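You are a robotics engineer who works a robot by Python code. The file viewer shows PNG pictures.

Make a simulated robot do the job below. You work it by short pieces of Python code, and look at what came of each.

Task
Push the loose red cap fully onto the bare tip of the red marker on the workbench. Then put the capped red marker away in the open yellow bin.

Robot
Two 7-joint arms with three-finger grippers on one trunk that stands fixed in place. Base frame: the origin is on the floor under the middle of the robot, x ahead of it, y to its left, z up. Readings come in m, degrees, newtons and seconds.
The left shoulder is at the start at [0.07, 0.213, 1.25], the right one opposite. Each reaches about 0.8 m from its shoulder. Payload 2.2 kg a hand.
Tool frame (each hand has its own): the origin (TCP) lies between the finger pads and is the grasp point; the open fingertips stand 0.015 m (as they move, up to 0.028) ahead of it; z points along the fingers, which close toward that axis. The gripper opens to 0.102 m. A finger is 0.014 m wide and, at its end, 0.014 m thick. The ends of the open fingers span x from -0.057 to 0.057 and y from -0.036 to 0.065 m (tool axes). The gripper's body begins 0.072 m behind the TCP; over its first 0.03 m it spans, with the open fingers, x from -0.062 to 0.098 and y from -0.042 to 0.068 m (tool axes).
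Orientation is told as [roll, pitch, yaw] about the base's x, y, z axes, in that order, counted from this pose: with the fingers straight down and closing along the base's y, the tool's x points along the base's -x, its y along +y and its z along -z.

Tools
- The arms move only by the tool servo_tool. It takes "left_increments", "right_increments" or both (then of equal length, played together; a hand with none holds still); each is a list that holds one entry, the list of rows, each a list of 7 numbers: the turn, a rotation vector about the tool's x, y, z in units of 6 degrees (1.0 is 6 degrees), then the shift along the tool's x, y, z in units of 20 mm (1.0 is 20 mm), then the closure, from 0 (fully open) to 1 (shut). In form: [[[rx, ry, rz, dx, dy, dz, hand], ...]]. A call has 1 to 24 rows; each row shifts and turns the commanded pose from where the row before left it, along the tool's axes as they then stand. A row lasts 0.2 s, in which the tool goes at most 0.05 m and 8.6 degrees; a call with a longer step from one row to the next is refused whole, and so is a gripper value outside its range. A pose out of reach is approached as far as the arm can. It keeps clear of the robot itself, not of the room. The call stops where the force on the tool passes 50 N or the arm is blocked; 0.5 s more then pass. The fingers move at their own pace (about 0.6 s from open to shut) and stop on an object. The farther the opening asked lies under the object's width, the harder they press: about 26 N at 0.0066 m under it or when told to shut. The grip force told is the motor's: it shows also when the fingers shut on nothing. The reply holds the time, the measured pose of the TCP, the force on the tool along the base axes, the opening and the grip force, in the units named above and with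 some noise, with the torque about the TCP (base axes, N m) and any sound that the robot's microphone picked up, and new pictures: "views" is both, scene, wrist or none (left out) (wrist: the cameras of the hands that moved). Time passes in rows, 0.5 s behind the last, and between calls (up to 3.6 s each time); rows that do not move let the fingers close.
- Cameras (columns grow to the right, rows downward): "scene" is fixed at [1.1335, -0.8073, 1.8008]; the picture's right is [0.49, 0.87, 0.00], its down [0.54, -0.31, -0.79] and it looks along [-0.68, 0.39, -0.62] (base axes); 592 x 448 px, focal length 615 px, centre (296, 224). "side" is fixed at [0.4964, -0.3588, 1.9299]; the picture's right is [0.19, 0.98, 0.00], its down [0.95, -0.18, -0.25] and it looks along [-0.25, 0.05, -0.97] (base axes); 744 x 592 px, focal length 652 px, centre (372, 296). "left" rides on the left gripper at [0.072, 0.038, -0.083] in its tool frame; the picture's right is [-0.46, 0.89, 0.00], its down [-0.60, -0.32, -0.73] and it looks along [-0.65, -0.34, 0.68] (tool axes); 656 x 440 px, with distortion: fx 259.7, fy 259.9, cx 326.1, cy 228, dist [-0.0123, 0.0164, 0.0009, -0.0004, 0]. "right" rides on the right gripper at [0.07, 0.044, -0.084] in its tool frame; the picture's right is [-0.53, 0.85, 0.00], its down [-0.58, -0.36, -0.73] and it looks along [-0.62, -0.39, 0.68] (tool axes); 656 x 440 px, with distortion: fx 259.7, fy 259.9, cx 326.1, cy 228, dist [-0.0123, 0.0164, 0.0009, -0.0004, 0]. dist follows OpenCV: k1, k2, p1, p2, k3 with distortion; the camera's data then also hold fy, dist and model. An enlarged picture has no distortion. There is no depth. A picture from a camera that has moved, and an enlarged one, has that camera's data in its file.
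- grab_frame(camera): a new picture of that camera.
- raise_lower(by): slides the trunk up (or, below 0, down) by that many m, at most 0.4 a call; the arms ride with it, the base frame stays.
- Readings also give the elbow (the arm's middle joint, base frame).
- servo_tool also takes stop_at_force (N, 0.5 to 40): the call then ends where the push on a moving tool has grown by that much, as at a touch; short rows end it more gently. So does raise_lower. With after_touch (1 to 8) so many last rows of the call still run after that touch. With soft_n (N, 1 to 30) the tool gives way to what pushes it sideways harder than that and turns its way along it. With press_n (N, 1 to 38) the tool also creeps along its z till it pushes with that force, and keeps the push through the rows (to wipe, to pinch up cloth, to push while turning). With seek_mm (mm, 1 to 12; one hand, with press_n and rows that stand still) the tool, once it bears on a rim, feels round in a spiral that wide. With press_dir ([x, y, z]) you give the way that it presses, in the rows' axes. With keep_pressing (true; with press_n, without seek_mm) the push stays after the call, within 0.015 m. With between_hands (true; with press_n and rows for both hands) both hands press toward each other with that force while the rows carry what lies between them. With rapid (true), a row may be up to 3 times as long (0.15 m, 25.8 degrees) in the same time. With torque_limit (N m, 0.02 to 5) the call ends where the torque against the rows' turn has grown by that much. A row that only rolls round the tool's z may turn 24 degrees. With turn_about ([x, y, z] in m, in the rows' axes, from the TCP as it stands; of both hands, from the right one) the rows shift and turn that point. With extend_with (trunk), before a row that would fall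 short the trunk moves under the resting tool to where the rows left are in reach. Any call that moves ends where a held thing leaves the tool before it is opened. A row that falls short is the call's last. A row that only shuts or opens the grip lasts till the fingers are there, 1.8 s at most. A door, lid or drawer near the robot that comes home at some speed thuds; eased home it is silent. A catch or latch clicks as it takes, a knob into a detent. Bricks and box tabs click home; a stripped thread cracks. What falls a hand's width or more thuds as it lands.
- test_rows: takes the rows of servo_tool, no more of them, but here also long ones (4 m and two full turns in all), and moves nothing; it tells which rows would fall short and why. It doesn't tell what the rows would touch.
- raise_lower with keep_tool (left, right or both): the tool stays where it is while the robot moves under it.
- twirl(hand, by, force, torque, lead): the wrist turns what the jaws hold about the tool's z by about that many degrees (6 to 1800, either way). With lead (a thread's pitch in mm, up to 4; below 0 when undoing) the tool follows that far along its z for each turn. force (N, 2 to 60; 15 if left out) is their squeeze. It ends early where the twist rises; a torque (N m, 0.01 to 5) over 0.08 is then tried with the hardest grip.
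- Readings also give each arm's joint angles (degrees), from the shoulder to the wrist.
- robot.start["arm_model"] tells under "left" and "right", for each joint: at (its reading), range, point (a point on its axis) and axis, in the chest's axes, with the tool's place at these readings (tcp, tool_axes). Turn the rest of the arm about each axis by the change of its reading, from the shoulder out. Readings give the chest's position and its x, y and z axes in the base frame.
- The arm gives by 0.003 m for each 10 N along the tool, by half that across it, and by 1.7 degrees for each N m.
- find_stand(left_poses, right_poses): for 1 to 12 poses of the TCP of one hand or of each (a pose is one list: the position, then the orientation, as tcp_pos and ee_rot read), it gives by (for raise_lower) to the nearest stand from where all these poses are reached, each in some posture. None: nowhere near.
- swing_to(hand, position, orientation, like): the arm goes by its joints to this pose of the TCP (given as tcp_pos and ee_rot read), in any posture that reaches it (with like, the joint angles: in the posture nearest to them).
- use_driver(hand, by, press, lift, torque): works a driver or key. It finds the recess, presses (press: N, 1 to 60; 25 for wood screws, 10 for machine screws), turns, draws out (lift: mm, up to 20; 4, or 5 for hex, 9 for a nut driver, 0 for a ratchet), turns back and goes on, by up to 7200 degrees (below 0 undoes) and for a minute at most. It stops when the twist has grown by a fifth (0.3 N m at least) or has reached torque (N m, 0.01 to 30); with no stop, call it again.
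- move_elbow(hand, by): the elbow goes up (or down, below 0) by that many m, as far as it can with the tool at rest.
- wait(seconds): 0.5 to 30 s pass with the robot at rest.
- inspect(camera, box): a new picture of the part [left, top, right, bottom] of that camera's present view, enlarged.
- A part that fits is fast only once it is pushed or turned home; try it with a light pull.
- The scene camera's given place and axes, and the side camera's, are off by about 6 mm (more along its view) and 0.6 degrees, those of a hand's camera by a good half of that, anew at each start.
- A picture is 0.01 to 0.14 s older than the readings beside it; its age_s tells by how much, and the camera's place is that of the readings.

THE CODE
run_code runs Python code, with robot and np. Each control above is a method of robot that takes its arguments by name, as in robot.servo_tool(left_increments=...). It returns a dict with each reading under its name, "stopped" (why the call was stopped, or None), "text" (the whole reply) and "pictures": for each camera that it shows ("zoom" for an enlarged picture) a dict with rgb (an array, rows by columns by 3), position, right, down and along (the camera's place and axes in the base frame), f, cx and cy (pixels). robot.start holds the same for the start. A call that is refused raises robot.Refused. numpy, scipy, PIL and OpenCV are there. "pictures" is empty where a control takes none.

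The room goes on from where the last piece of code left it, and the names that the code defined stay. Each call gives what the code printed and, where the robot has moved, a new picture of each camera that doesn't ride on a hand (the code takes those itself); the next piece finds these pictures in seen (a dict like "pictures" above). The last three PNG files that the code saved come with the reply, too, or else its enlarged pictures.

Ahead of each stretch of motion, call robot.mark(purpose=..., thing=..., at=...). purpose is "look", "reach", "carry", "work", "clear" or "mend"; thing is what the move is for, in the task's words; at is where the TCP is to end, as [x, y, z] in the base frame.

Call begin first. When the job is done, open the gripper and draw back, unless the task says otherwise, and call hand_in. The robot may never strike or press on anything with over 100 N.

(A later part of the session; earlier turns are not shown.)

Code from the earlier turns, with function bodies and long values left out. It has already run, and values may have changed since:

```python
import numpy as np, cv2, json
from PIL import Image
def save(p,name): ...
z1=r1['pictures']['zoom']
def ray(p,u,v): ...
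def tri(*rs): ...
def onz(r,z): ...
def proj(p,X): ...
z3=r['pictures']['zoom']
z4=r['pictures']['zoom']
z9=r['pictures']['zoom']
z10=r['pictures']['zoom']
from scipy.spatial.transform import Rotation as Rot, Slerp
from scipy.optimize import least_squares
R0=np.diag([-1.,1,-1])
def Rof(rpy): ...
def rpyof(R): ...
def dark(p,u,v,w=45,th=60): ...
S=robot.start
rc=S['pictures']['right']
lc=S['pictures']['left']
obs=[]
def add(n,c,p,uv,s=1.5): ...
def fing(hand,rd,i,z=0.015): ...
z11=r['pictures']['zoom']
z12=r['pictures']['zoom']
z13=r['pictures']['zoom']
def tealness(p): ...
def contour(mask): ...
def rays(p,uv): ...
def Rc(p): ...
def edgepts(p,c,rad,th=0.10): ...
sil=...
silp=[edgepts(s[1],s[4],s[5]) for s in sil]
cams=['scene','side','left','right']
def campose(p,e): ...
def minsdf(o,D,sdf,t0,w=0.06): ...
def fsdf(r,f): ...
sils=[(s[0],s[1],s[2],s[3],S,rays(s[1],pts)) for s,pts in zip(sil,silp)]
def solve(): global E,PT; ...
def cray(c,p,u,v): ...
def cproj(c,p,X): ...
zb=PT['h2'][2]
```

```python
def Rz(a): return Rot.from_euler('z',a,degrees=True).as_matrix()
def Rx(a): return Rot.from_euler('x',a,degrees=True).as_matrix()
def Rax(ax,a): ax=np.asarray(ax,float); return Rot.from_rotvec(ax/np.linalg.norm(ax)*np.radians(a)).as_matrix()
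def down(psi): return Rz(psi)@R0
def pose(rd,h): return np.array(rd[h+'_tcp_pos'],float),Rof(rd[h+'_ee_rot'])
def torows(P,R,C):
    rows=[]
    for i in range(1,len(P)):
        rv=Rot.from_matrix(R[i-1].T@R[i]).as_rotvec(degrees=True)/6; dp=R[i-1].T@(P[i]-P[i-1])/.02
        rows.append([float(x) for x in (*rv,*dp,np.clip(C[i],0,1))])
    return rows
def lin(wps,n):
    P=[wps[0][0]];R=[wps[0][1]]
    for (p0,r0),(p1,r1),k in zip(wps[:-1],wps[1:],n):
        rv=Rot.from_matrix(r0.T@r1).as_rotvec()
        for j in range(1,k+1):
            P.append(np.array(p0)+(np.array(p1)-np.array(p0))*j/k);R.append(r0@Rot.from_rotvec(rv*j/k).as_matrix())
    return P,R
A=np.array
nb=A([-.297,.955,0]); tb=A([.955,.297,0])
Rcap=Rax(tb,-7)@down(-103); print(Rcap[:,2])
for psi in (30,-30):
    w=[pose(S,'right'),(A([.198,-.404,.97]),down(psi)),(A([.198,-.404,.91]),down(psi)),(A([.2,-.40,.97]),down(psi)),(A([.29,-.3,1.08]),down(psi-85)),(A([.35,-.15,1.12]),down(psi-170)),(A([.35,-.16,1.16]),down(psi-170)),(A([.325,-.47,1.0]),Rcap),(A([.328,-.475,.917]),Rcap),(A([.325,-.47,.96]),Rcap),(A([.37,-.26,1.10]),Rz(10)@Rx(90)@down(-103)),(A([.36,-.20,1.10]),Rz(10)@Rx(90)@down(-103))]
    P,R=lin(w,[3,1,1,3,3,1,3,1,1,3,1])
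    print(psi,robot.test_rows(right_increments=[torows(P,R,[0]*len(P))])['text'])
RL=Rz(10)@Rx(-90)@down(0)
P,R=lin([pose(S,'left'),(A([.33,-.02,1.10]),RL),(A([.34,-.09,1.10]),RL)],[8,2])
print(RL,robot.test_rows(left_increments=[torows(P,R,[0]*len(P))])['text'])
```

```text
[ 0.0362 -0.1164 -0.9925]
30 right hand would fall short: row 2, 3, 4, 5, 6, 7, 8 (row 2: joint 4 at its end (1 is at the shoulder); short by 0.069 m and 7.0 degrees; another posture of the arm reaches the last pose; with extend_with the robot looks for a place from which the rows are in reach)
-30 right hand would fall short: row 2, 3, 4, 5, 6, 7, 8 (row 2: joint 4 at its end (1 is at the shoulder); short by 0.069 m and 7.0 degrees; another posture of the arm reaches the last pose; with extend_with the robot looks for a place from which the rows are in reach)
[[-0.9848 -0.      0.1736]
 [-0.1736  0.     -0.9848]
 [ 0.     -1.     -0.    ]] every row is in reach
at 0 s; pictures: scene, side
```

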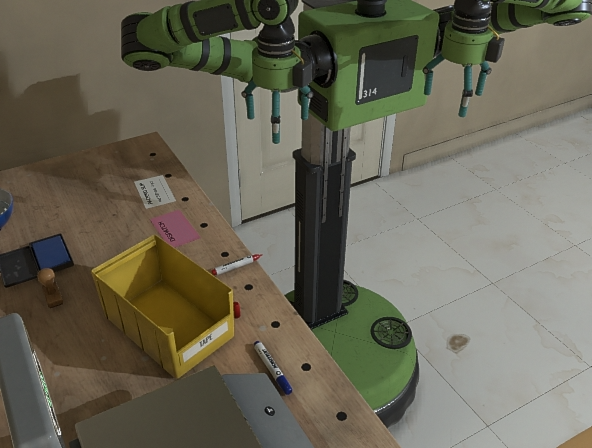

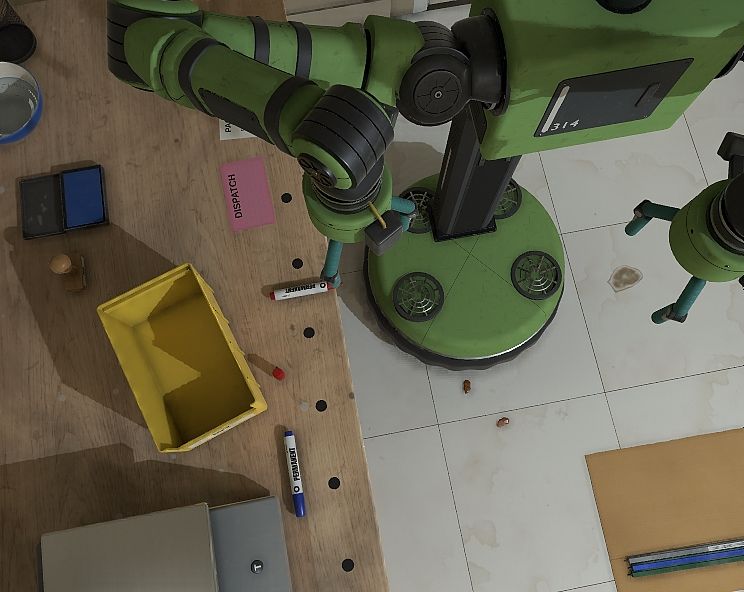

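```python
AM=S['arm_model']
def fk(h,q,chest=A([0,0,1.25])):
    m=AM[h];R=np.eye(3);t=np.zeros(3);pts=[]
    for i in range(7):
        p=A(m['point'][i]);pts.append(R@p+t+chest)
        Ri=Rax(m['axis'][i],q[i]-m['at'][i]); t=t+R@(p-Ri@p);R=R@Ri
    U,_,V=np.linalg.svd(A(m['tool_axes']).T)
    return R@A(m['tcp'])+t+chest,R@U@V,A(pts)
for q4 in (130,135,140,144):
    q=list(AM['right']['at']);q[3]=q4;_,_,p=fk('right',q);print(q4,np.linalg.norm(p[5]-p[1]))
def ik(h,p,R,q0,chest=A([0,0,1.25])):
    rg=A(AM[h]['range']);mid=rg.mean(1);half=(rg[:,1]-rg[:,0])/2
    def f(q):
        a,b,_=fk(h,q,chest);return np.r_[(a-p)*1000,Rot.from_matrix(b.T@R).as_rotvec(degrees=True)*3,(q-q0)*.02,((q-mid)/half)**5*.8]
    s=least_squares(f,np.clip(q0,rg[:,0]+1.1,rg[:,1]-1.1),bounds=(rg[:,0]+1,rg[:,1]-1));return s.x,np.linalg.norm(s.fun[:6])
for z in (1.04,.99,.97,.95,.93,.91): print(z,np.linalg.norm(A([.198,-.404,z+.2135])-A([.07,-.2133,1.25])))
print(robot.find_stand(right_poses=[[.198,-.404,.91,0,0,-30],[.198,-.404,.97,0,0,-30]])['text'])
print(robot.find_stand(right_poses=[[.198,-.404,.91,0,0,30]])['text'])
for psi in (30,-30):
    w=[pose(S,'right'),(A([.26,-.41,1.06]),down(psi*.7)),(A([.225,-.404,.96]),down(psi)),(A([.203,-.404,.93]),down(psi)),(A([.203,-.404,.91]),down(psi)),(A([.25,-.40,.97]),down(psi-15)),(A([.34,-.3,1.08]),down(psi-85)),(A([.36,-.15,1.12]),down(psi-170)),(A([.36,-.16,1.16]),down(psi-170)),(A([.325,-.47,1.0]),Rcap),(A([.328,-.475,.917]),Rcap),(A([.325,-.47,.96]),Rcap),(A([.37,-.26,1.10]),Rz(10)@Rx(90)@down(-103)),(A([.36,-.20,1.10]),Rz(10)@Rx(90)@down(-103))]
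    P,R=lin(w,[2,1,1,1,1,2,2,1,3,1,1,3,1])
    print(psi,robot.test_rows(right_increments=[torows(P,R,[0]*len(P))])['text'])
    q=A(AM['right']['at'])
    for p,r in zip(P[1:],R[1:]):
        q,e=ik('right',p,r,q);print(p,q.round(),round(e,1),fk('right',q)[2][3])
```

```text
130 0.29794259667950695
135 0.2758797983189559
140 0.2533082673638468
144 0.23491677418691415
1.04 0.22970141488462803
0.99 0.23433467519767537
0.97 0.23910821817746042
0.95 0.24542359299790234
0.93 0.2531654399794728
0.91 0.2622074369654683
by: 0.0
by: 0.0
30 right hand would fall short: row 2, 3, 4, 5 (row 2: joint 7 at its end (1 is at the shoulder); short by 0.011 m and 1.0 degrees; another posture of the arm reaches the last pose; with extend_with the robot looks for a place from which the rows are in reach)
[ 0.251  -0.3719  1.1515] [  47.  116.  -30.  137.  -63.   90. -160.] 0.0 [-0.0024 -0.4896  1.3508]
[ 0.26 -0.41  1.06] [ 116.  109. -105.  136.  -89.  103. -171.] 6.5 [ 0.0102 -0.5079  1.2127]
[ 0.225 -0.404  0.96 ] [  -6.  129.  -46.  139.  -98.   28. -171.] 0.4 [ 0.1094 -0.4594  1.4222]
[ 0.203 -0.404  0.93 ] [  -8.  124.  -51.  139. -115.   26. -160.] 0.0 [ 0.1104 -0.4745  1.3981]
[ 0.203 -0.404  0.91 ] [ -13.  121.  -48.  138. -121.   27. -154.] 0.0 [ 0.1186 -0.4834  1.3783]
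[ 0.25 -0.4   0.97] [  -3.  126.  -40.  137.  -91.   36. -160.] 0.0 [ 0.1003 -0.4689  1.4098]
[ 0.295 -0.35   1.025] [  -7.  129.  -19.  138.  -77.   45. -122.] 0.0 [ 0.1182 -0.4523  1.4299]
[ 0.34 -0.3   1.08] [-13. 135.   3. 132. -61.  52. -86.] 0.0 [ 0.1467 -0.4246  1.453 ]
[ 0.35  -0.225  1.1  ] [-22. 142.  21. 132. -56.  53. -31.] 0.0 [ 0.1849 -0.3914  1.4665]
[ 0.36 -0.15  1.12] [-33. 146.  43. 128. -55.  60.  24.] 0.0 [ 0.2308 -0.3659  1.4565]
[ 0.36 -0.16  1.16] [-33. 140.  50. 125. -54.  72.  24.] 0.0 [ 0.2194 -0.3916  1.4441]
[ 0.3483 -0.2633  1.1067] [-31. 120.  37. 132. -70.  77.   4.] 0.0 [ 0.1742 -0.4656  1.3813]
[ 0.3367 -0.3667  1.0533] [-29.  93.  31. 130. -91.  92. -23.] 0.0 [ 0.1066 -0.5136  1.2654]
[ 0.325 -0.47   1.   ] [ -39.   74.   41.  120. -108.   97.  -59.] 0.0 [ 0.0459 -0.5084  1.1858]
[ 0.328 -0.475  0.917] [ -37.   75.   22.  114. -114.   81.  -58.] 0.0 [ 0.0512 -0.5075  1.1804]
[ 0.325 -0.47   0.96 ] [ -37.   73.   32.  118. -112.   91.  -59.] 0.0 [ 0.044  -0.5057  1.1752]
[ 0.34   -0.4     1.0067] [-26.  76.  27. 106. -76.  91. -69.] 0.0 [ 0.0673 -0.5095  1.1865]
[ 0.355  -0.33    1.0533] [  1.  68.   6.  95. -53.  98. -71.] 0.0 [ 0.0998 -0.4939  1.1398]
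[ 0.37 -0.26  1.1 ] [ 10.  54.  -3.  90. -35.  98. -69.] 0.0 [ 0.1284 -0.4561  1.0785]
[ 0.36 -0.2   1.1 ] [  7.  52.  -5. 102. -37.  87. -67.] 0.0 [ 0.1219 -0.4494  1.0675]
-30 every row is in reach
[ 0.251  -0.3719  1.1515] [  44.  119.  -29.  137.  -62.   88. -141.] 0.0 [-0.0053 -0.4841  1.3631]
[ 0.26 -0.41  1.06] [  40.  118.  -49.  135.  -78.   71. -136.] 0.0 [ 0.005  -0.489   1.3574]
[ 0.225 -0.404  0.96 ] [  34.  115.  -68.  139. -100.   54. -118.] 0.0 [ 0.0214 -0.4982  1.3408]
[ 0.203 -0.404  0.93 ] [  32.  114.  -76.  139. -109.   48. -114.] 0.0 [ 0.0245 -0.5     1.3365]
[ 0.203 -0.404  0.91 ] [  31.  111.  -78.  137. -114.   47. -111.] 0.0 [ 0.0339 -0.5053  1.3222]
[ 0.25 -0.4   0.97] [  37.  110.  -65.  137.  -97.   61. -103.] 0.0 [ 0.0307 -0.5049  1.3222]
[ 0.295 -0.35   1.025] [ 45.  97. -50. 138. -90.  83. -58.] 0.0 [ 0.0719 -0.5153  1.2741]
[ 0.34 -0.3   1.08] [ 63.  77. -51. 133. -85. 104. -11.] 0.0 [ 0.1584 -0.5021  1.226 ]
[ 0.35  -0.225  1.1  ] [ 79.  62. -63. 132. -82. 106.  48.] 0.0 [ 0.235  -0.4666  1.2309]
[ 0.36 -0.15  1.12] [ 92.  47. -74. 128. -78. 103. 102.] 0.0 [ 0.2961 -0.4142  1.2663]
[ 0.36 -0.16  1.16] [102.  48. -78. 125. -71. 103. 100.] 0.0 [ 0.2847 -0.4203  1.3031]
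[ 0.3483 -0.2633  1.1067] [ 99.  69. -84. 131. -79. 101.  51.] 0.0 [ 0.2007 -0.4856  1.273 ]
[ 0.3367 -0.3667  1.0533] [ 93.  88. -90. 130. -91.  96.  -3.] 0.0 [ 0.1109 -0.5135  1.2524]
[ 0.325 -0.47   1.   ] [  87.   99.  -95.  120. -101.   83.  -56.] 0.0 [ 0.0489 -0.5155  1.249 ]
[ 0.328 -0.475  0.917] [  78.   94. -103.  114. -107.   68.  -53.] 0.0 [ 0.0732 -0.5161  1.2428]
[ 0.325 -0.47   0.96 ] [  80.   98.  -97.  118. -104.   75.  -54.] 0.0 [ 0.0575 -0.516   1.2484]
[ 0.34   -0.4     1.0067] [ 85.  95. -95. 106. -66.  78. -74.] 0.0 [ 0.0717 -0.5162  1.2474]
[ 0.355  -0.33    1.0533] [ 81.  88. -96.  95. -33.  82. -88.] 0.0 [ 0.108  -0.5137  1.2408]
[ 0.37 -0.26  1.1 ] [  70.   78.  -95.   90.   -3.   87. -101.] 0.0 [ 0.1549 -0.5022  1.217 ]
[ 0.36 -0.2   1.1 ] [  70.   77.  -95.  102.   -3.   74. -101.] 0.0 [ 0.1583 -0.5009  1.2144]
at 0 s; pictures: scene, side
```

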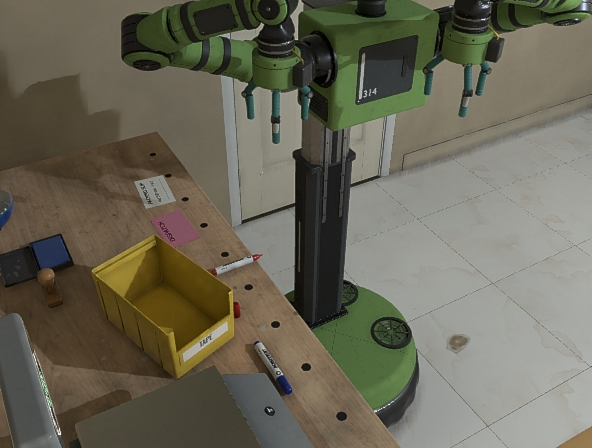

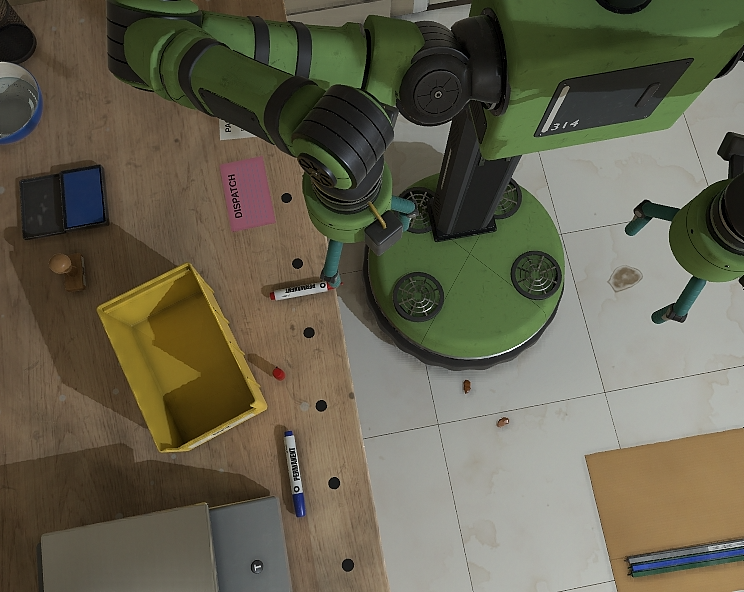

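```python
from scipy.interpolate import CubicSpline, PchipInterpolator
from scipy.spatial.transform import RotationSpline
def ease(n,ramp=2):
    w=np.minimum(np.minimum(np.arange(1,n+1),np.arange(n,0,-1))/(ramp+1),1);return np.r_[0,np.cumsum(w)/w.sum()]
def path(wps,n=None,vmax=.04,wmax=8.2,ramp=2):
    p=A([w[0] for w in wps],float);r=Rot.from_matrix([w[1] for w in wps])
    seg=lambda p,r: np.maximum(np.linalg.norm(np.diff(p,axis=0),axis=1)/vmax,np.degrees((r[:-1].inv()*r[1:]).magnitude())/wmax)+1e-9
    k=np.r_[0,np.cumsum(seg(p,r))]
    fp=PchipInterpolator(k,p);fr=Slerp(k,r)
    u=np.linspace(0,k[-1],400);s=np.r_[0,np.cumsum(seg(fp(u),fr(u)))]
    if n is None: n=int(np.ceil(s[-1]+ramp))
    uu=np.clip(np.interp(ease(n,ramp)*s[-1],s,u),0,k[-1])
    return list(fp(uu)),list(fr(uu).as_matrix())
last=S; grip={'left':0.,'right':0.}
def show(r,hs=('left','right')):
    print('t',r['time'],'stopped',r['stopped'],[l for l in r['text'].split('\n') if not any(l.startswith(k) for k in ('left_','right_','time','chest','trunk'))])
    for h in hs: print(h,r[h+'_tcp_pos'],r[h+'_ee_rot'],'F',r[h+'_contact_force'],'T',r[h+'_ft_torque'],'gap',r[h+'_finger_gap'],'grip',r[h+'_grasp_force'],'q',r[h+'_joint angles'])
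def go(rows,**kw):
    global last
    r=robot.servo_tool(**{h+'_increments':[v] for h,v in rows.items()},**kw)
    for h,v in rows.items(): grip[h]=v[-1][6]
    last=r;show(r);return r
def test(rows): 
    t=robot.test_rows(**{h+'_increments':[v] for h,v in rows.items()})['text'];print({h:len(v) for h,v in rows.items()},t);return 'every row' in t
tgt=A([.212,-.404,.96])
P,R=path([pose(S,'right'),(A([.25,-.402,1.07]),down(-22)),(tgt,down(-30))])
rows={'right':torows(P,R,np.linspace(0,.4,len(P)))}
if test(rows):
    robot.mark(purpose='reach',thing='red marker',at=[.203,-.404,.91])
    r=go(rows,views='wrist'); M1=r; save(r['pictures']['right'],'a.png')
```

```text
{'right': 10} every row is in reach
t 2.5 stopped None ["right joints allow a turn about the tool's z of: [290.0, -50.0]"]
left [0.3493, -0.0042, 1.2586] [-0.1, 0.1, 0.1] F [1.1, 0.5, -0.4] T [-0.02, -0.01, 0.0] gap 0.1003 grip 0.0 q [117.0, 14.8, -76.5, 99.5, -59.9, 104.0, -88.2]
right [0.2126, -0.4052, 0.9604] [0.1, 0.1, -30.0] F [0.4, 0.4, 0.7] T [-0.07, -0.03, -0.03] gap 0.0589 grip 0.0 q [40.2, 116.6, -74.7, 140.5, -101.1, 55.0, -119.5]
at 3 s; pictures: scene, side, a.png
```

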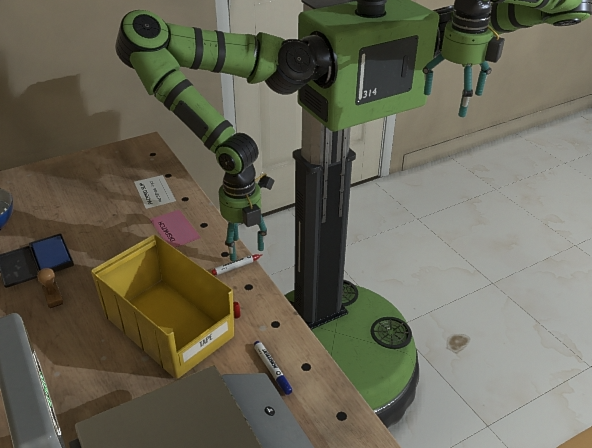

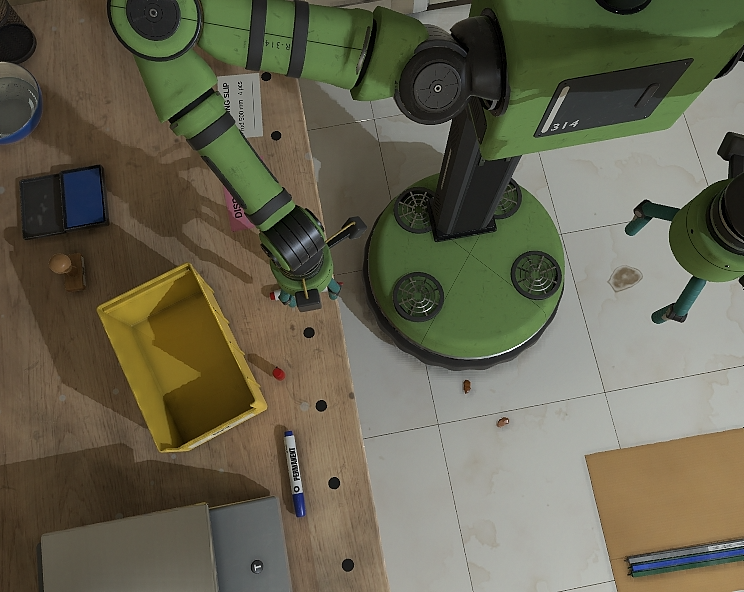

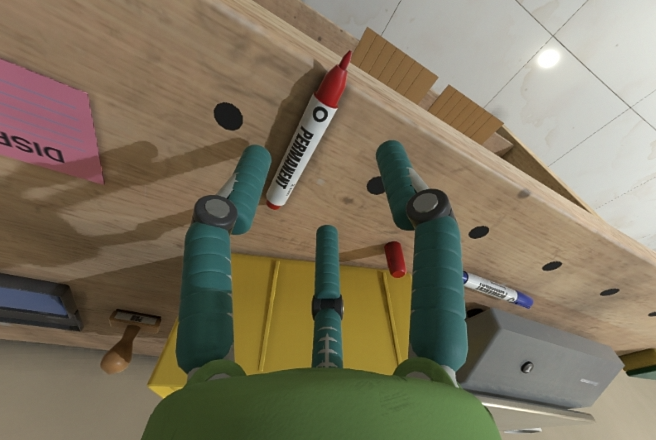

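```python
def zoom(c,box,name=None):
    z=robot.inspect(camera=c,box=[int(round(b)) for b in box])['pictures']['zoom']
    if name: save(z,name)
    return z
y1=zoom('right',[170,35,500,285],'y1.png'); y2=zoom('scene',[190,165,310,275],'y2.png'); y3=zoom('side',[245,210,385,325],'y3.png')
p=M1['pictures']['right']
for n,uv in [('h1',(228,116)),('h3',(479,232)),('h4',(552,266)),('h5',(609,292))]:
    print(n,dark(p,*uv),cproj('right',p,PT[n]))
print(cproj('right',y1,PT['tip']),cproj('right',y1,PT['captop']),cproj('right',y1,PT['h1']))
for i in range(3): print(cproj('right',y1,fing('right',M1,i,.026)),cproj('scene',y2,fing('right',M1,i,.026)))
print(M1['chest position'])
```

```text
h1 (np.float64(228.26845637583892), np.float64(116.43288590604027)) [222.5334 111.9097]
h3 (np.float64(478.84730538922156), np.float64(232.3562874251497)) [477.8135 230.6261]
h4 (np.float64(552.04), np.float64(266.07)) [552.1704 265.0581]
h5 (np.float64(609.9558823529412), np.float64(292.11764705882354)) [610.2295 291.6523]
[347.1107  13.9731] [437.4384 423.7091] [128.1485 136.6506]
[415.7234 205.9438] [337.3573 347.4225]
[309.2813 344.2905] [227.1445 387.4655]
[187.8548 213.3214] [237.2826 307.6163]
[-0.0006, 0.0003, 1.2494]
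at 3 s; pictures: y1.png, y2.png, y3.png
```

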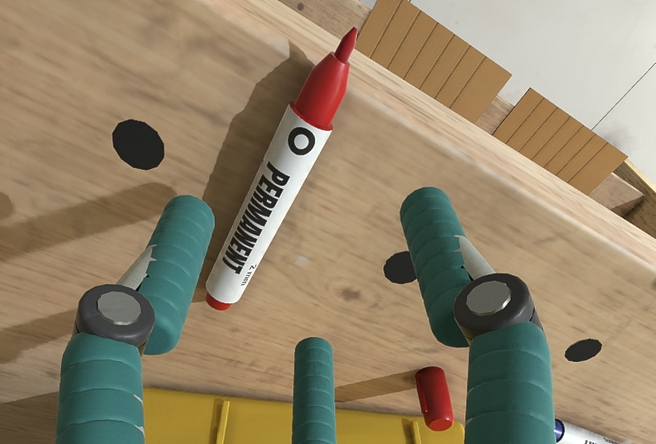

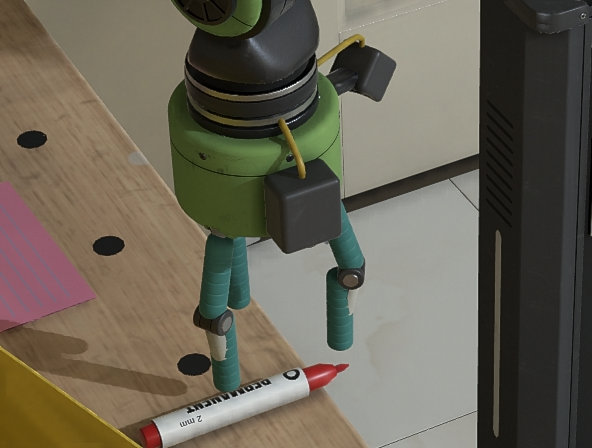

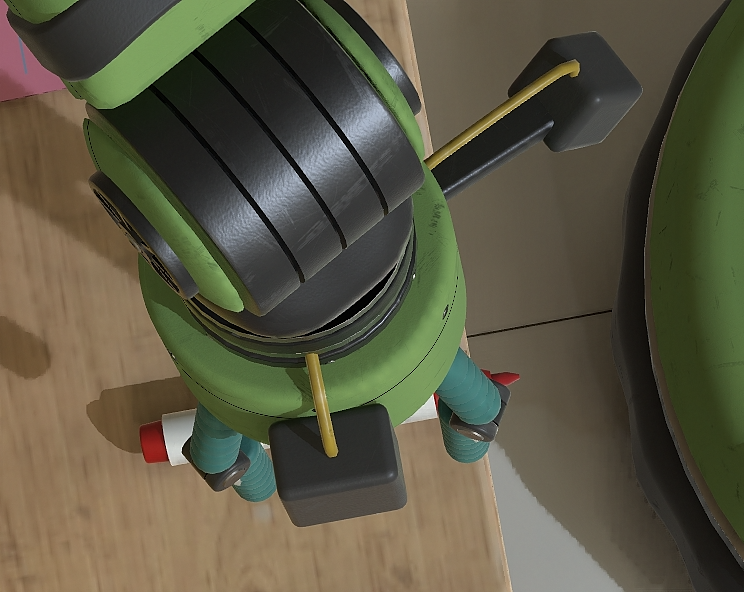

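```python
p=M1['pictures']['right']
add('h1','right',y1,dark(y1,138,144),.7);add('h3','right',y1,dark(y1,583,350),.7);add('h4','right',p,dark(p,552,266),.5);add('h5','right',p,dark(p,609,292),.5)
add('tip','right',y1,(354.5,28.5),1.5);add('captop','right',y1,(441,425),1.5)
sil2=[('right',y1,'right',0,(424,208),40),('right',y1,'right',1,(314,346),60),('right',y1,'right',2,(190,217),40),('scene',y2,'right',0,(340,342),28),('scene',y2,'right',1,(226,384),20),('scene',y2,'right',2,(242,303),12),('side',y3,'right',0,(464,455),26),('side',y3,'right',1,(262,492),22)]
for s in sil2: sils.append((s[0],s[1],s[2],s[3],M1,rays(s[1],edgepts(s[1],s[4],s[5]))))
def solve(ws=1):
    global E,PT,G
    names=sorted({o[0] for o in obs}); 
    X0=np.array([tri(*[ray(o[2],*o[3]) for o in obs if o[0]==n])[0] for n in names])
    od=[rays(o[2],o[3])[0] for o in obs]
    def res(x,show=False):
        e={c:x[6*i:6*i+6] for i,c in enumerate(cams)}; g=x[24:30]; X=dict(zip(names,x[30:].reshape(-1,3)));out=[]
        for c in cams:
            k=1 if c in('scene','side') else .55
            out+=list(e[c][:3]/(np.array([.005,.005,.010])*k))+list(e[c][3:]/np.radians(.45*k))
        out+=[(g[0]-.007)/.0003,(g[1]-.003)/.002,(g[2]-.015)/.002,g[3]/.001,(g[4]-.026)/.003,g[5]/.001]
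        for o,d in zip(obs,od):
            t,R=campose(o[2],e[o[1]]);c=R.T@(X[o[0]]-t); rr=(c[:2]/c[2]-d[:2]/d[2])*o[2]['f']
            out+=list(rr/o[4])
            if show and np.linalg.norm(rr)>1.5*o[4]: print(o[0],o[1],rr.round(1))
        hz=np.array([X[n][2] for n in names if n[0]=='h']); out+=list((hz-hz.mean())/.0002)
        for c,p,h,i,rd,D in sils:
            t,R=campose(p,e[c]);Rt=Rof(rd[h+'_ee_rot']);a=np.radians([90,210,330][i]); zz,dr=g[2:4] if rd is S else g[4:6]
            F=fing(h,rd,i,zz)+Rt@np.array([np.cos(a),np.sin(a),0])*dr
            o=Rt.T@(t-F); v=minsdf(o,D@R.T@Rt,fsdf(g[0],g[1]),np.linalg.norm(o))
            out+=list(ws*v/(.0004 if c==h else .0012))
            if show: print(c,h,i,round(np.median(abs(v))*1e3,2),end='; ')
        return np.array(out)
    s=least_squares(res,np.r_[np.zeros(24),.007,.003,.015,0,.026,0,X0.ravel()],loss='soft_l1',x_scale=.001,max_nfev=40)
    res(s.x,True);print()
    E={c:s.x[6*i:6*i+6] for i,c in enumerate(cams)};PT=dict(zip(names,s.x[30:].reshape(-1,3)));G=s.x[24:30]
    for c in cams: print(c,E[c][:3]*1e3,np.degrees(E[c][3:]))
    print(G)
    for n in names: print(n,PT[n])
solve(.5)
for z in (p,y1): print({k:v for k,v in z.items() if k!='rgb'})
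```

```text
h1 right [-2.7 -0.1]
right right 0 0.71; right right 1 0.74; right right 2 0.75; left left 0 0.22; left left 1 0.09; left left 2 0.17; scene right 0 0.15; scene right 1 0.14; scene right 2 0.58; scene left 0 0.31; scene left 1 0.52; scene left 2 0.26; side left 1 0.28; side left 2 0.24; right right 0 0.38; right right 1 0.91; right right 2 0.51; scene right 0 0.42; scene right 1 0.48; scene right 2 0.21; side right 0 0.9; side right 1 0.59; 
scene [ 6.5387 -2.6624 12.6662] [-0.4154  0.0552 -0.1835]
side [ 0.0633 -2.0923  8.235 ] [-0.3069 -0.1852 -0.2249]
left [-0.031  -2.4206 -8.082 ] [-0.3642  0.0726 -0.2518]
right [ 0.8812 -2.2883 -5.9715] [-0.3645  0.2885 -0.2896]
[ 0.0063 -0.001   0.0144  0.0009  0.0242  0.0007]
bA [ 0.1621 -0.5736  1.0044]
bB [ 0.2047 -0.7112  1.0053]
bC [ 0.3809 -0.5047  1.0081]
bD [ 0.425  -0.6423  1.0071]
captop [ 0.3307 -0.4801  0.9139]
h0 [ 0.0308 -0.4245  0.8801]
h1 [ 0.151  -0.4239  0.88  ]
h2 [ 0.2706 -0.4236  0.88  ]
h3 [ 0.3905 -0.4231  0.8801]
h4 [ 0.5104 -0.4227  0.88  ]
h5 [ 0.6303 -0.4222  0.8801]
h6 [ 0.7506 -0.4224  0.8801]
tip [ 0.2005 -0.3541  0.8876]
{'position': array([ 0.1751, -0.3339,  1.0446]), 'right': array([ 0.8851,  0.4653, -0.0018]), 'down': array([ 0.3198, -0.6053,  0.7289]), 'along': array([ 0.3381, -0.6457, -0.6846]), 'f': 259.7, 'cx': 326.1, 'cy': 228.0, 'fy': 259.9, 'dist': array([-0.0123,  0.0164,  0.0009, -0.0004,  0.    ]), 'model': 'radial', 'age_s': 0.035}
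{'position': array([ 0.1751, -0.3339,  1.0446]), 'right': array([ 0.8851,  0.4653, -0.0018]), 'down': array([ 0.3198, -0.6053,  0.7289]), 'along': array([ 0.3381, -0.6457, -0.6846]), 'f': 459.9, 'cx': 312.0, 'cy': 342.8, 'age_s': 0.035}
at 3 s; pictures: none, as the robot has not moved
```

```python
poses={'SL':('left',S),'SR':('right',S),'M1':('right',M1)}
def pkey(h,rd): return [k for k,(a,b) in poses.items() if a==h and b is rd][0]
def pickey(c,p):
    return min([k for k in poses if poses[k][0]==c],key=lambda k:np.linalg.norm(pose(poses[k][1],c)[0]+pose(poses[k][1],c)[1]@A([.071,.04,-.084])-p['position']))
def solve2(ws=.5):
    global E,PT,G,PE
    names=sorted({o[0] for o in obs}); pk=list(poses)
    X0=np.array([tri(*[ray(o[2],*o[3]) for o in obs if o[0]==n])[0] for n in names])
    od=[rays(o[2],o[3])[0] for o in obs]; ok=[pickey(o[1],o[2]) if o[1] in('left','right') else None for o in obs]
    n0=30+6*len(pk); P0={k:pose(poses[k][1],poses[k][0]) for k in pk}
    def res(x,show=False):
        e={c:x[6*i:6*i+6] for i,c in enumerate(cams)}; g=x[24:30]; X=dict(zip(names,x[n0:].reshape(-1,3)));out=[]
        pe={k:(x[30+6*i:33+6*i],Rot.from_rotvec(x[33+6*i:36+6*i]).as_matrix()) for i,k in enumerate(pk)}
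        mv=lambda k,t,R:(P0[k][0]+pe[k][0]+pe[k][1]@(t-P0[k][0]),pe[k][1]@R)
        out+=list(x[30:n0]/np.tile([.0015]*3+[np.radians(.3)]*3,len(pk)))
        for c in cams:
            k=1 if c in('scene','side') else .55
            out+=list(e[c][:3]/(np.array([.005,.005,.010])*k))+list(e[c][3:]/np.radians(.45*k))
        out+=[(g[0]-.007)/.0003,(g[1]-.003)/.002,(g[2]-.015)/.001,g[3]/.001,(g[4]-.026)/.003,g[5]/.001]
        for o,d,k in zip(obs,od,ok):
            t,R=campose(o[2],e[o[1]])
            if k: t,R=mv(k,t,R)
            c=R.T@(X[o[0]]-t); rr=(c[:2]/c[2]-d[:2]/d[2])*o[2]['f']
            out+=list(rr/o[4])
            if show and np.linalg.norm(rr)>1.5*o[4]: print(o[0],o[1],rr.round(1))
        hz=np.array([X[n][2] for n in names if n[0]=='h']); out+=list((hz-hz.mean())/.0002)
        for c,p,h,i,rd,D in sils:
            k=pkey(h,rd);t,R=campose(p,e[c]);Rt=P0[k][1];a=np.radians([90,210,330][i]); zz,dr=g[2:4] if rd is S else g[4:6]
            if c==h: t,R=mv(k,t,R)
            F=fing(h,rd,i,zz)+Rt@np.array([np.cos(a),np.sin(a),0])*dr; F,Rt=mv(k,F,Rt)
            o=Rt.T@(t-F); v=minsdf(o,D@R.T@Rt,fsdf(g[0],g[1]),np.linalg.norm(o))
            out+=list(ws*v/(.0003 if c==h else .0005))
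            if show: print(c,h,i,round(np.median(abs(v))*1e3,2),end='; ')
        return np.array(out)
    s=least_squares(res,np.r_[np.zeros(24),.007,.003,.015,0,.026,0,np.zeros(6*len(pk)),X0.ravel()],loss='soft_l1',x_scale=.001,max_nfev=40)
    res(s.x,True);print()
    E={c:s.x[6*i:6*i+6] for i,c in enumerate(cams)};PT=dict(zip(names,s.x[n0:].reshape(-1,3)));G=s.x[24:30];PE=dict(zip(pk,s.x[30:n0].reshape(-1,6)))
    for c in cams: print(c,E[c][:3]*1e3,np.degrees(E[c][3:]))
    for c in pk: print(c,PE[c][:3]*1e3,np.degrees(PE[c][3:]))
    print(G)
    for n in names: print(n,PT[n])
solve2()
```

```text
h1 right [-1.5 -0.1]
right right 0 0.55; right right 1 0.78; right right 2 0.82; left left 0 0.12; left left 1 0.11; left left 2 0.1; scene right 0 0.26; scene right 1 0.1; scene right 2 0.23; scene left 0 0.15; scene left 1 0.09; scene left 2 0.15; side left 1 0.15; side left 2 0.15; right right 0 0.3; right right 1 0.89; right right 2 0.57; scene right 0 0.21; scene right 1 0.5; scene right 2 0.16; side right 0 0.66; side right 1 0.36; 
scene [1.3727 1.4173 5.169 ] [-0.1801  0.2201 -0.0218]
side [-2.0962 -0.6397  1.6191] [-0.1191 -0.1151 -0.007 ]
left [ 0.3971 -1.5881 -9.3161] [-0.1331 -0.068  -0.0375]
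right [ 1.485  -1.2683 -7.4455] [-0.0412  0.0413 -0.2951]
SL [0.936  0.8659 1.694 ] [-0.1453 -0.0396  0.0104]
SR [-0.118  -1.9664  1.9981] [ 0.1495 -0.1007 -0.0765]
M1 [-2.4026 -0.9264  0.658 ] [-0.1601 -0.0287 -0.1108]
[ 0.0063 -0.0011  0.0143  0.0014  0.0245  0.0013]
bA [ 0.1585 -0.5757  1.0052]
bB [ 0.2005 -0.7146  1.0051]
bC [ 0.3794 -0.5072  1.0088]
bD [ 0.4229 -0.646   1.0068]
captop [ 0.3287 -0.4821  0.9138]
h0 [ 0.0261 -0.4248  0.8796]
h1 [ 0.1478 -0.4249  0.8796]
h2 [ 0.2683 -0.425   0.8796]
h3 [ 0.389  -0.4249  0.8796]
h4 [ 0.5095 -0.425   0.8795]
h5 [ 0.63   -0.4251  0.8795]
h6 [ 0.7502 -0.4253  0.8795]
tip [ 0.1981 -0.3546  0.8877]
at 3 s; pictures: none, as the robot has not moved
```

```python
for n in ('h1','h3','h4','h5','tip','captop'):
    oo=[o for o in obs if o[0]==n and o[1]=='right']
    print(n,tri(*[ray(o[2],*o[3]) for o in oo]),tri(*[cray('right',o[2],*o[3]) for o in oo]))
def fitf(sel,zz):
    def f(x):
        out=[]
        for c,p,h,i,rd,D in sel:
            t,R=campose(p,np.r_[x[:3],0,0,0]);Rt=pose(rd,h)[1];a=np.radians([90,210,330][i]);u=A([np.cos(a),np.sin(a),0])
            F=fing(h,rd,i,zz)+Rt@u*x[3];Rt=Rt@Rot.from_rotvec(np.cross([0,0,1],u)*x[6]*30).as_matrix();o=Rt.T@(t-F)
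            out+=list(minsdf(o,D@R.T@Rt,fsdf(x[4],x[5]),np.linalg.norm(o))/.0003)
        return A(out)
    s=least_squares(f,[0,0,0,0,.007,.003,0],loss='soft_l1',x_scale=.001);print(s.x*1e3,'tilt',np.degrees(s.x[6]*30),np.median(abs(s.fun))*.3)
fitf([s for s in sils if s[0]=='right' and s[4] is S],.015)
fitf([s for s in sils if s[0]=='left' and s[4] is S],.015)
fitf([s for s in sils if s[0]=='right' and s[4] is M1],.026)
im=np.asarray(y1['rgb']).astype(np.uint8).copy()
for s in sil2[:3]:
    for q in edgepts(s[1],s[4],s[5]): cv2.circle(im,(int(q[0]),int(q[1])),1,(255,0,0),-1)
Image.fromarray(im).save('e.png')
Image.fromarray(((np.asarray(rc['rgb'],float)+np.asarray(M1['pictures']['right']['rgb'],float))/2).astype(np.uint8)).save('f.png')
```

```text
h1 (array([ 0.1529, -0.4244,  0.8831]), [0.0006365952208839746, 0.000636595220883943]) (array([ 0.1487, -0.4255,  0.8748]), [0.001549484360485253, 0.0015494843604852058])
h3 (array([ 0.3913, -0.428 ,  0.8765]), [0.0010877505880449694, 0.0010877505880450523]) (array([ 0.3864, -0.4216,  0.8827]), [0.000635489051718725, 0.0006354890517187073])
h4 (array([ 0.5114, -0.4282,  0.8757]), [0.0007357259085535987, 0.0007629929282446648, 0.001444964062038915]) (array([ 0.5061, -0.4221,  0.8811]), [0.00042252505292229007, 0.0003984121884146357, 0.0007186790178934718])
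h5 (array([ 0.6315, -0.4286,  0.8755]), [0.0006622218106401766, 0.0005624284293760375, 0.0012244582592882182]) (array([ 0.6264, -0.4222,  0.8801]), [0.00038555250137120215, 0.0004851932630484392, 0.0008704777850923037])
tip (array([ 0.2013, -0.3572,  0.8912]), [0.0012519440444359001, 0.0012519440444358583]) (array([ 0.1951, -0.3486,  0.9204]), [0.00021974240282777817, 0.00021974240282760679])
captop (array([ 0.3311, -0.4848,  0.9101]), [0.00017307165344281498, 0.00017307165344287577]) (array([ 0.328 , -0.4792,  0.9149]), [0.0017717555839873186, 0.0017717555839872586])
[  2.0363 -16.8102 127.2433 -56.8516   0.0002  -0.0008  15.4475] tilt 26.55231529677352 4.70245657124824e-05
[ -0.6405 -16.7504 127.1929 -57.1548   0.0004  -1.3236  -0.7124] tilt -1.2244755939440746 7.396179659187058e-05
[  0.2265 -25.211  134.0944 -36.4434   0.0011   0.0003  -0.751 ] tilt -1.2908560231163262 1.87016784116087e-05
at 3 s; pictures: e.png, f.png
```

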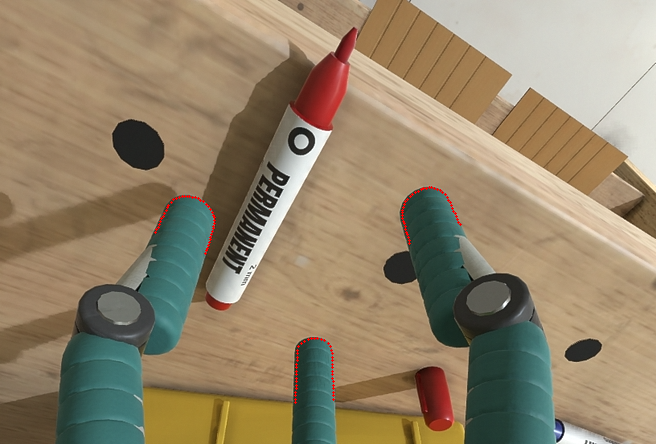

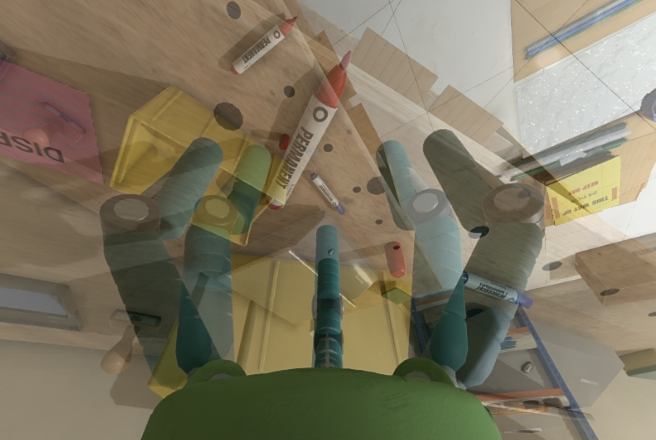

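```python
for nm,p,rd,h in [('rc',rc,S,'right'),('z11',z11,S,'right'),('y1',y1,M1,'right'),('z12',z12,S,'left')]:
    t,R=pose(rd,h);print(nm,R.T@(p['position']-t),R.T@p['along'],p['f'],p['cx'],p['cy'])
def fitf(sel,zz,tilt=1):
    def f(x):
        out=[]
        for c,p,h,i,rd,D in sel:
            t,R=campose(p,np.r_[x[:3],0,0,0]);Rt=pose(rd,h)[1];a=np.radians([90,210,330][i]);u=A([np.cos(a),np.sin(a),0])
            F=fing(h,rd,i,zz);Rt=Rt@Rot.from_rotvec(np.cross([0,0,1],u)*x[5]*30*tilt).as_matrix();o=Rt.T@(t-F)
            out+=list(minsdf(o,D@R.T@Rt,fsdf(x[3],x[4]),np.linalg.norm(o))/.0003)
        return A(out)
    s=least_squares(f,[.001,.001,.001,.007,.003,.0001],loss='soft_l1',x_scale=.001)
    c,p,h,i,rd,D=sel[0]
    print(s.x*1e3,'tilt',np.degrees(s.x[5]*30*tilt).round(2),(np.median(abs(s.fun))*.3).round(3),'tool frame',pose(rd,h)[1].T@Rc(p)@s.x[:3]*1e3)
for t in (0,1):
    fitf([s for s in sils if s[0]=='right' and s[4] is S],.015,t)
    fitf([s for s in sils if s[0]=='left' and s[4] is S],.015,t)
    fitf([s for s in sils if s[0]=='right' and s[4] is M1],.026,t)
```

```text
rc [ 0.0698  0.042  -0.0842] [-0.6163 -0.3918  0.6831] 259.7 326.1 228.0
z11 [ 0.0698  0.042  -0.0842] [-0.6163 -0.3918  0.6831] 472.1 320.5 263.9
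y1 [ 0.0683  0.0431 -0.084 ] [-0.6168 -0.3913  0.6828] 459.9 312.0 342.8
z12 [ 0.0719  0.0385 -0.084 ] [-0.6471 -0.3397  0.6825] 472.1 320.5 263.9
[ 2.6425 -0.9064 -4.5642  6.362   2.7995  0.1   ] tilt 0.0 0.091 tool frame [ 1.9225  4.3509 -2.4516]
[ 0.2138 -2.1119 -5.6643  6.1558 -0.6018  0.1   ] tilt 0.0 0.098 tool frame [ 4.8431  2.7826 -2.322 ]
[ 0.7375 -3.1082 -2.2497  6.2345 -0.6117  0.1   ] tilt 0.0 0.083 tool frame [2.7916 2.6326 0.7362]
[ 2.6438 -0.8674 -5.0156  6.3893  2.8293 -0.6721] tilt -1.16 0.061 tool frame [ 2.1775  4.5145 -2.7885]
[ 0.2148 -1.1704 -6.7032  6.1808  1.9583 -0.2938] tilt -0.5 0.099 tool frame [ 4.9458  2.8384 -3.7192]
[ 0.7355 -2.856  -2.8638  6.2622  0.34   -0.7506] tilt -1.29 0.093 tool frame [3.0257 2.7797 0.1326]
at 3 s; pictures: none, as the robot has not moved
```

```python
MOUNT={'right':A([.070,.044,-.084]),'left':A([.072,.038,-.083])}
MR={'right':pose(S,'right')[1].T@Rc(rc),'left':pose(S,'left')[1].T@Rc(lc)}
def fixp(p,h,rd):
    t,R=pose(rd,h);Q=R@MR[h];p.update(position=t+R@MOUNT[h],right=Q[:,0],down=Q[:,1],along=Q[:,2]);return p
for p in (rc,z10,z11): fixp(p,'right',S)
for p in (lc,z12,z13): fixp(p,'left',S)
for p in (y1,M1['pictures']['right']): fixp(p,'right',M1)
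solve2()
zb=PT['h2'][2]
for h in MOUNT: print(h,MOUNT[h]+MR[h]@E[h][:3])
print('marker (side)',[onz(cray('side',z1,*uv),zb+.008) for uv in [(238,153),(259,149.5),(478,111.5),(549,98)]])
```

```text
right right 0 0.13; right right 1 0.15; right right 2 0.12; left left 0 0.14; left left 1 0.12; left left 2 0.09; scene right 0 0.25; scene right 1 0.08; scene right 2 0.12; scene left 0 0.17; scene left 1 0.07; scene left 2 0.14; side left 1 0.16; side left 2 0.15; right right 0 0.08; right right 1 0.06; right right 2 0.17; scene right 0 0.22; scene right 1 0.56; scene right 2 0.16; side right 0 0.79; side right 1 0.21; 
scene [ 0.6642 -1.1012 16.5675] [-0.3221  0.3354 -0.1872]
side [-0.9076 -2.5911 10.7647] [-0.2783 -0.0699 -0.0801]
left [ 0.6594 -0.6426 -8.9757] [-0.0615  0.0152  0.0037]
right [ 0.6959  0.0593 -5.3076] [ 0.0654  0.1353 -0.0464]
SL [ 0.2282 -0.7878 -0.04  ] [-0.0714 -0.1145  0.0538]
SR [ 0.8721 -1.0211 -0.2552] [-0.0107  0.0244  0.0127]
M1 [-0.6035  1.6093  0.4174] [-0.3011  0.0963  0.1056]
[0.0063 0.0018 0.0151 0.0008 0.026  0.001 ]
bA [ 0.1604 -0.5718  1.0032]
bB [ 0.2025 -0.7094  1.0036]
bC [ 0.3791 -0.5037  1.0072]
bD [ 0.4227 -0.6412  1.0058]
captop [ 0.3292 -0.4788  0.9136]
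h0 [ 0.03   -0.4222  0.8797]
h1 [ 0.1498 -0.4221  0.8797]
h2 [ 0.2694 -0.4221  0.8797]
h3 [ 0.3891 -0.4221  0.8798]
h4 [ 0.5086 -0.422   0.8797]
h5 [ 0.628  -0.4219  0.8797]
h6 [ 0.747  -0.422   0.8797]
tip [ 0.1996 -0.3525  0.8875]
right [ 0.0729  0.0466 -0.0877]
left [ 0.0779  0.0418 -0.0887]
marker (side) [array([ 0.1993, -0.4741,  0.8877]), array([ 0.1994, -0.4659,  0.8877]), array([ 0.2   , -0.38  ,  0.8877]), array([ 0.1998, -0.352 ,  0.8877])]
at 3 s; pictures: none, as the robot has not moved
```

```python
cmd={'right':(tgt,down(-30)),'left':pose(S,'left')}
g1=(A([.2047,-.4042,.9095]),down(-30))
P,R=path([cmd['right'],(A([.2055,-.4042,.932]),down(-30)),g1],n=5,ramp=1)
rows={'right':torows(P,R,[.4]*len(P))}
robot.mark(purpose='reach',thing='red marker',at=list(g1[0]))
r=go(rows,stop_at_force=6,views='wrist'); save(r['pictures']['right'],'a.png')
if not r['stopped']:
    cmd['right']=g1
    r=go({'right':[[0]*6+[c] for c in (.56,.68,.8,1.)]},views='wrist'); M2=r
    save(r['pictures']['right'],'b.png'); zoom('scene',[190,200,290,290],'c.png')
```

```text
t 5.2 stopped None ["right joints allow a turn about the tool's z of: [290.0, -60.0]"]
left [0.3495, -0.0043, 1.2586] [-0.1, 0.1, 0.1] F [-0.1, -0.1, 0.3] T [-0.02, -0.03, -0.01] gap 0.1003 grip 0.2 q [117.0, 14.8, -76.5, 99.5, -59.9, 104.0, -88.2]
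right [0.2056, -0.4059, 0.9084] [0.0, 0.2, -30.0] F [0.4, 0.1, 0.7] T [0.0, 0.03, -0.01] gap 0.0589 grip 0.0 q [36.6, 110.2, -82.0, 136.8, -112.8, 49.0, -113.4]
t 6.8 stopped None ["right joints allow a turn about the tool's z of: [290.0, -60.0]"]
left [0.3494, -0.0043, 1.2586] [-0.1, 0.1, 0.1] F [-0.5, -0.7, 0.0] T [-0.01, 0.0, -0.01] gap 0.1003 grip 0.0 q [117.0, 14.8, -76.5, 99.5, -59.9, 104.0, -88.2]
right [0.2055, -0.4056, 0.9084] [0.0, 0.2, -30.0] F [-0.4, -0.8, -0.6] T [0.03, 0.0, 0.01] gap 0.0228 grip 25.5 q [36.5, 110.2, -82.0, 136.9, -112.8, 49.1, -113.3]
at 7 s; pictures: scene, side, a.png, b.png, c.png
```

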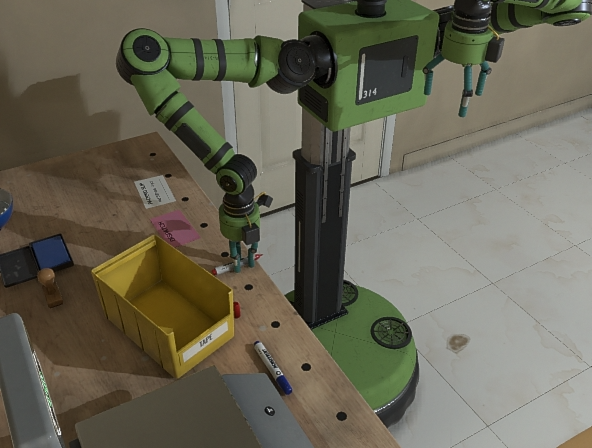

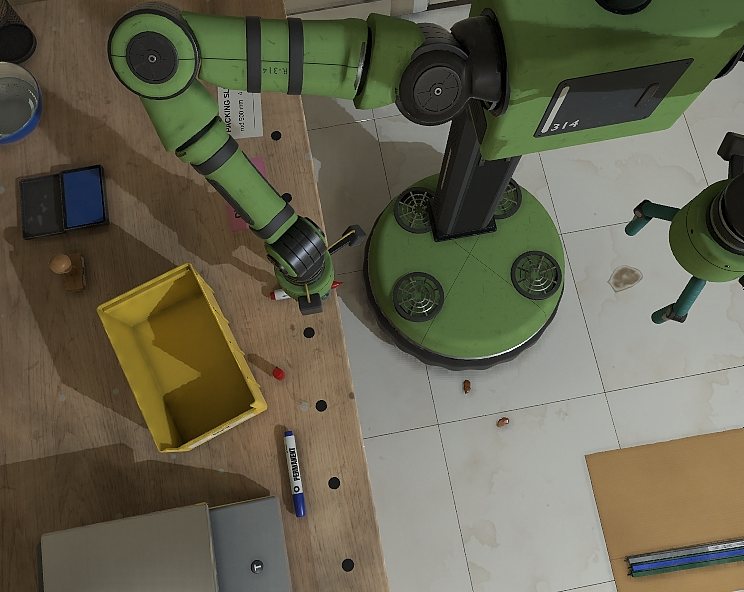

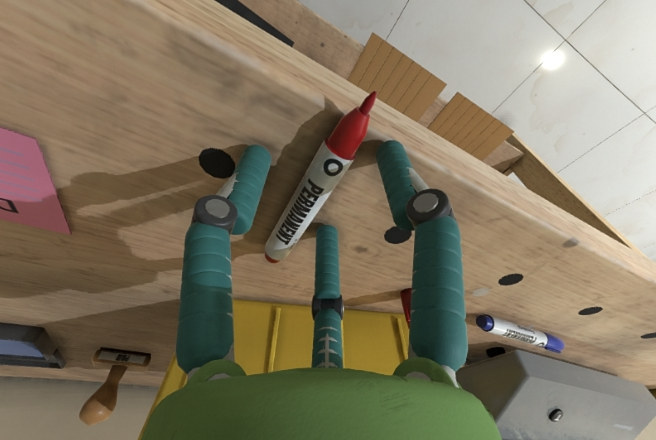

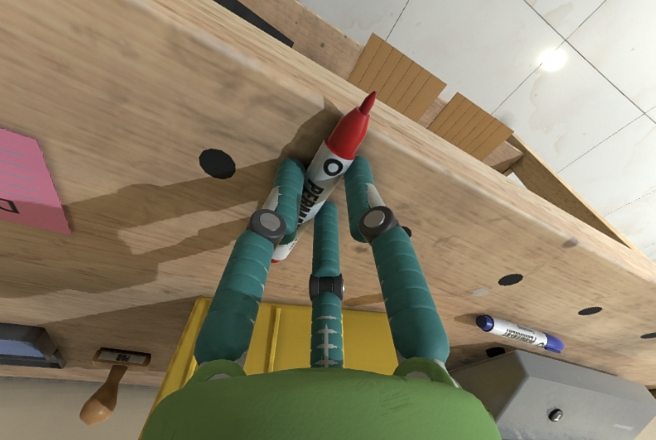

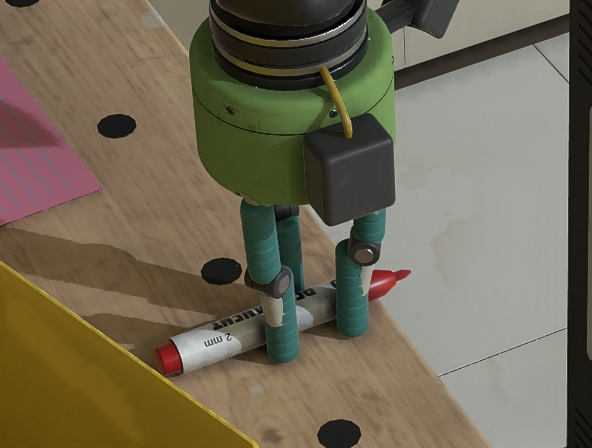

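```python
phi=-75; m=Rz(phi)@A([1.,0,0]); H=A([.35,-.10,1.10]); up=A([0,0,1.]); lat=np.cross(up,m)
RL=Rz(phi+90)@Rx(-90)@down(60); RH=down(-30+phi-90)
bend_t=g1[1].T@(A([.1997,-.4659,.8878])-g1[0])   # barrel's tail end in the right tool frame
pH=H-RH@bend_t; print(pH,lat)
P,R=path([g1,(A([.209,-.404,.932]),down(-33)),(A([.25,-.39,.985]),down(-62)),(A([.33,-.30,1.08]),down(-125)),(pH,RH)],n=23)
Lpre=(H-.05*m,RL)
PL,RLs=path([cmd['left'],(A([.338,-.02,1.15]),Slerp([0,1],Rot.from_matrix([cmd['left'][1],RL]))(.65).as_matrix()),Lpre],n=23,ramp=3)
rows={'right':torows(P,R,[1]*len(P)),'left':torows(PL,RLs,np.linspace(0,.6,len(P)))}
print(max(np.linalg.norm(x[:3])*6 for x in rows['right']))
print(ik('left',*Lpre,A(AM['left']['at'])))
if test(rows):
    robot.mark(purpose='carry',thing='red marker',at=list(pH))
    r=go(rows,views='wrist'); M3=r; cmd={'right':(pH,RH),'left':Lpre}
    save(r['pictures']['right'],'a.png');save(r['pictures']['left'],'b.png'); print(Lpre[0],rpyof(RL))
```

```text
[ 0.3611 -0.1609  1.1217] [ 0.9659  0.2588 -0.    ]
7.938035445816226
(array([ 59.5193,  51.0325, -95.2337, 137.1712, -54.1293, -14.4238,
       -99.6538]), np.float64(0.044363374641475016))
{'right': 23, 'left': 23} every row is in reach
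t 12.4 stopped None ["left joints allow a turn about the tool's z of: [170.0, -250.0]", "right joints allow a turn about the tool's z of: [80.0, -270.0]"]
left [0.3385, -0.0513, 1.099] [-89.4, 59.9, 15.5] F [-0.3, -0.5, 0.6] T [0.01, 0.05, 0.03] gap 0.038 grip 0.1 q [30.7, 47.5, -63.3, 137.1, -134.8, 11.6, -26.2]
right [0.361, -0.1622, 1.1224] [0.3, 0.0, 165.1] F [-0.3, -0.3, -0.4] T [0.01, 0.01, -0.01] gap 0.0228 grip 25.2 q [93.3, 49.2, -75.1, 127.7, -77.5, 102.5, 95.1]
[ 0.3371 -0.0517  1.1   ] [-90.  60.  15.]
at 12 s; pictures: scene, side, a.png, b.png
```

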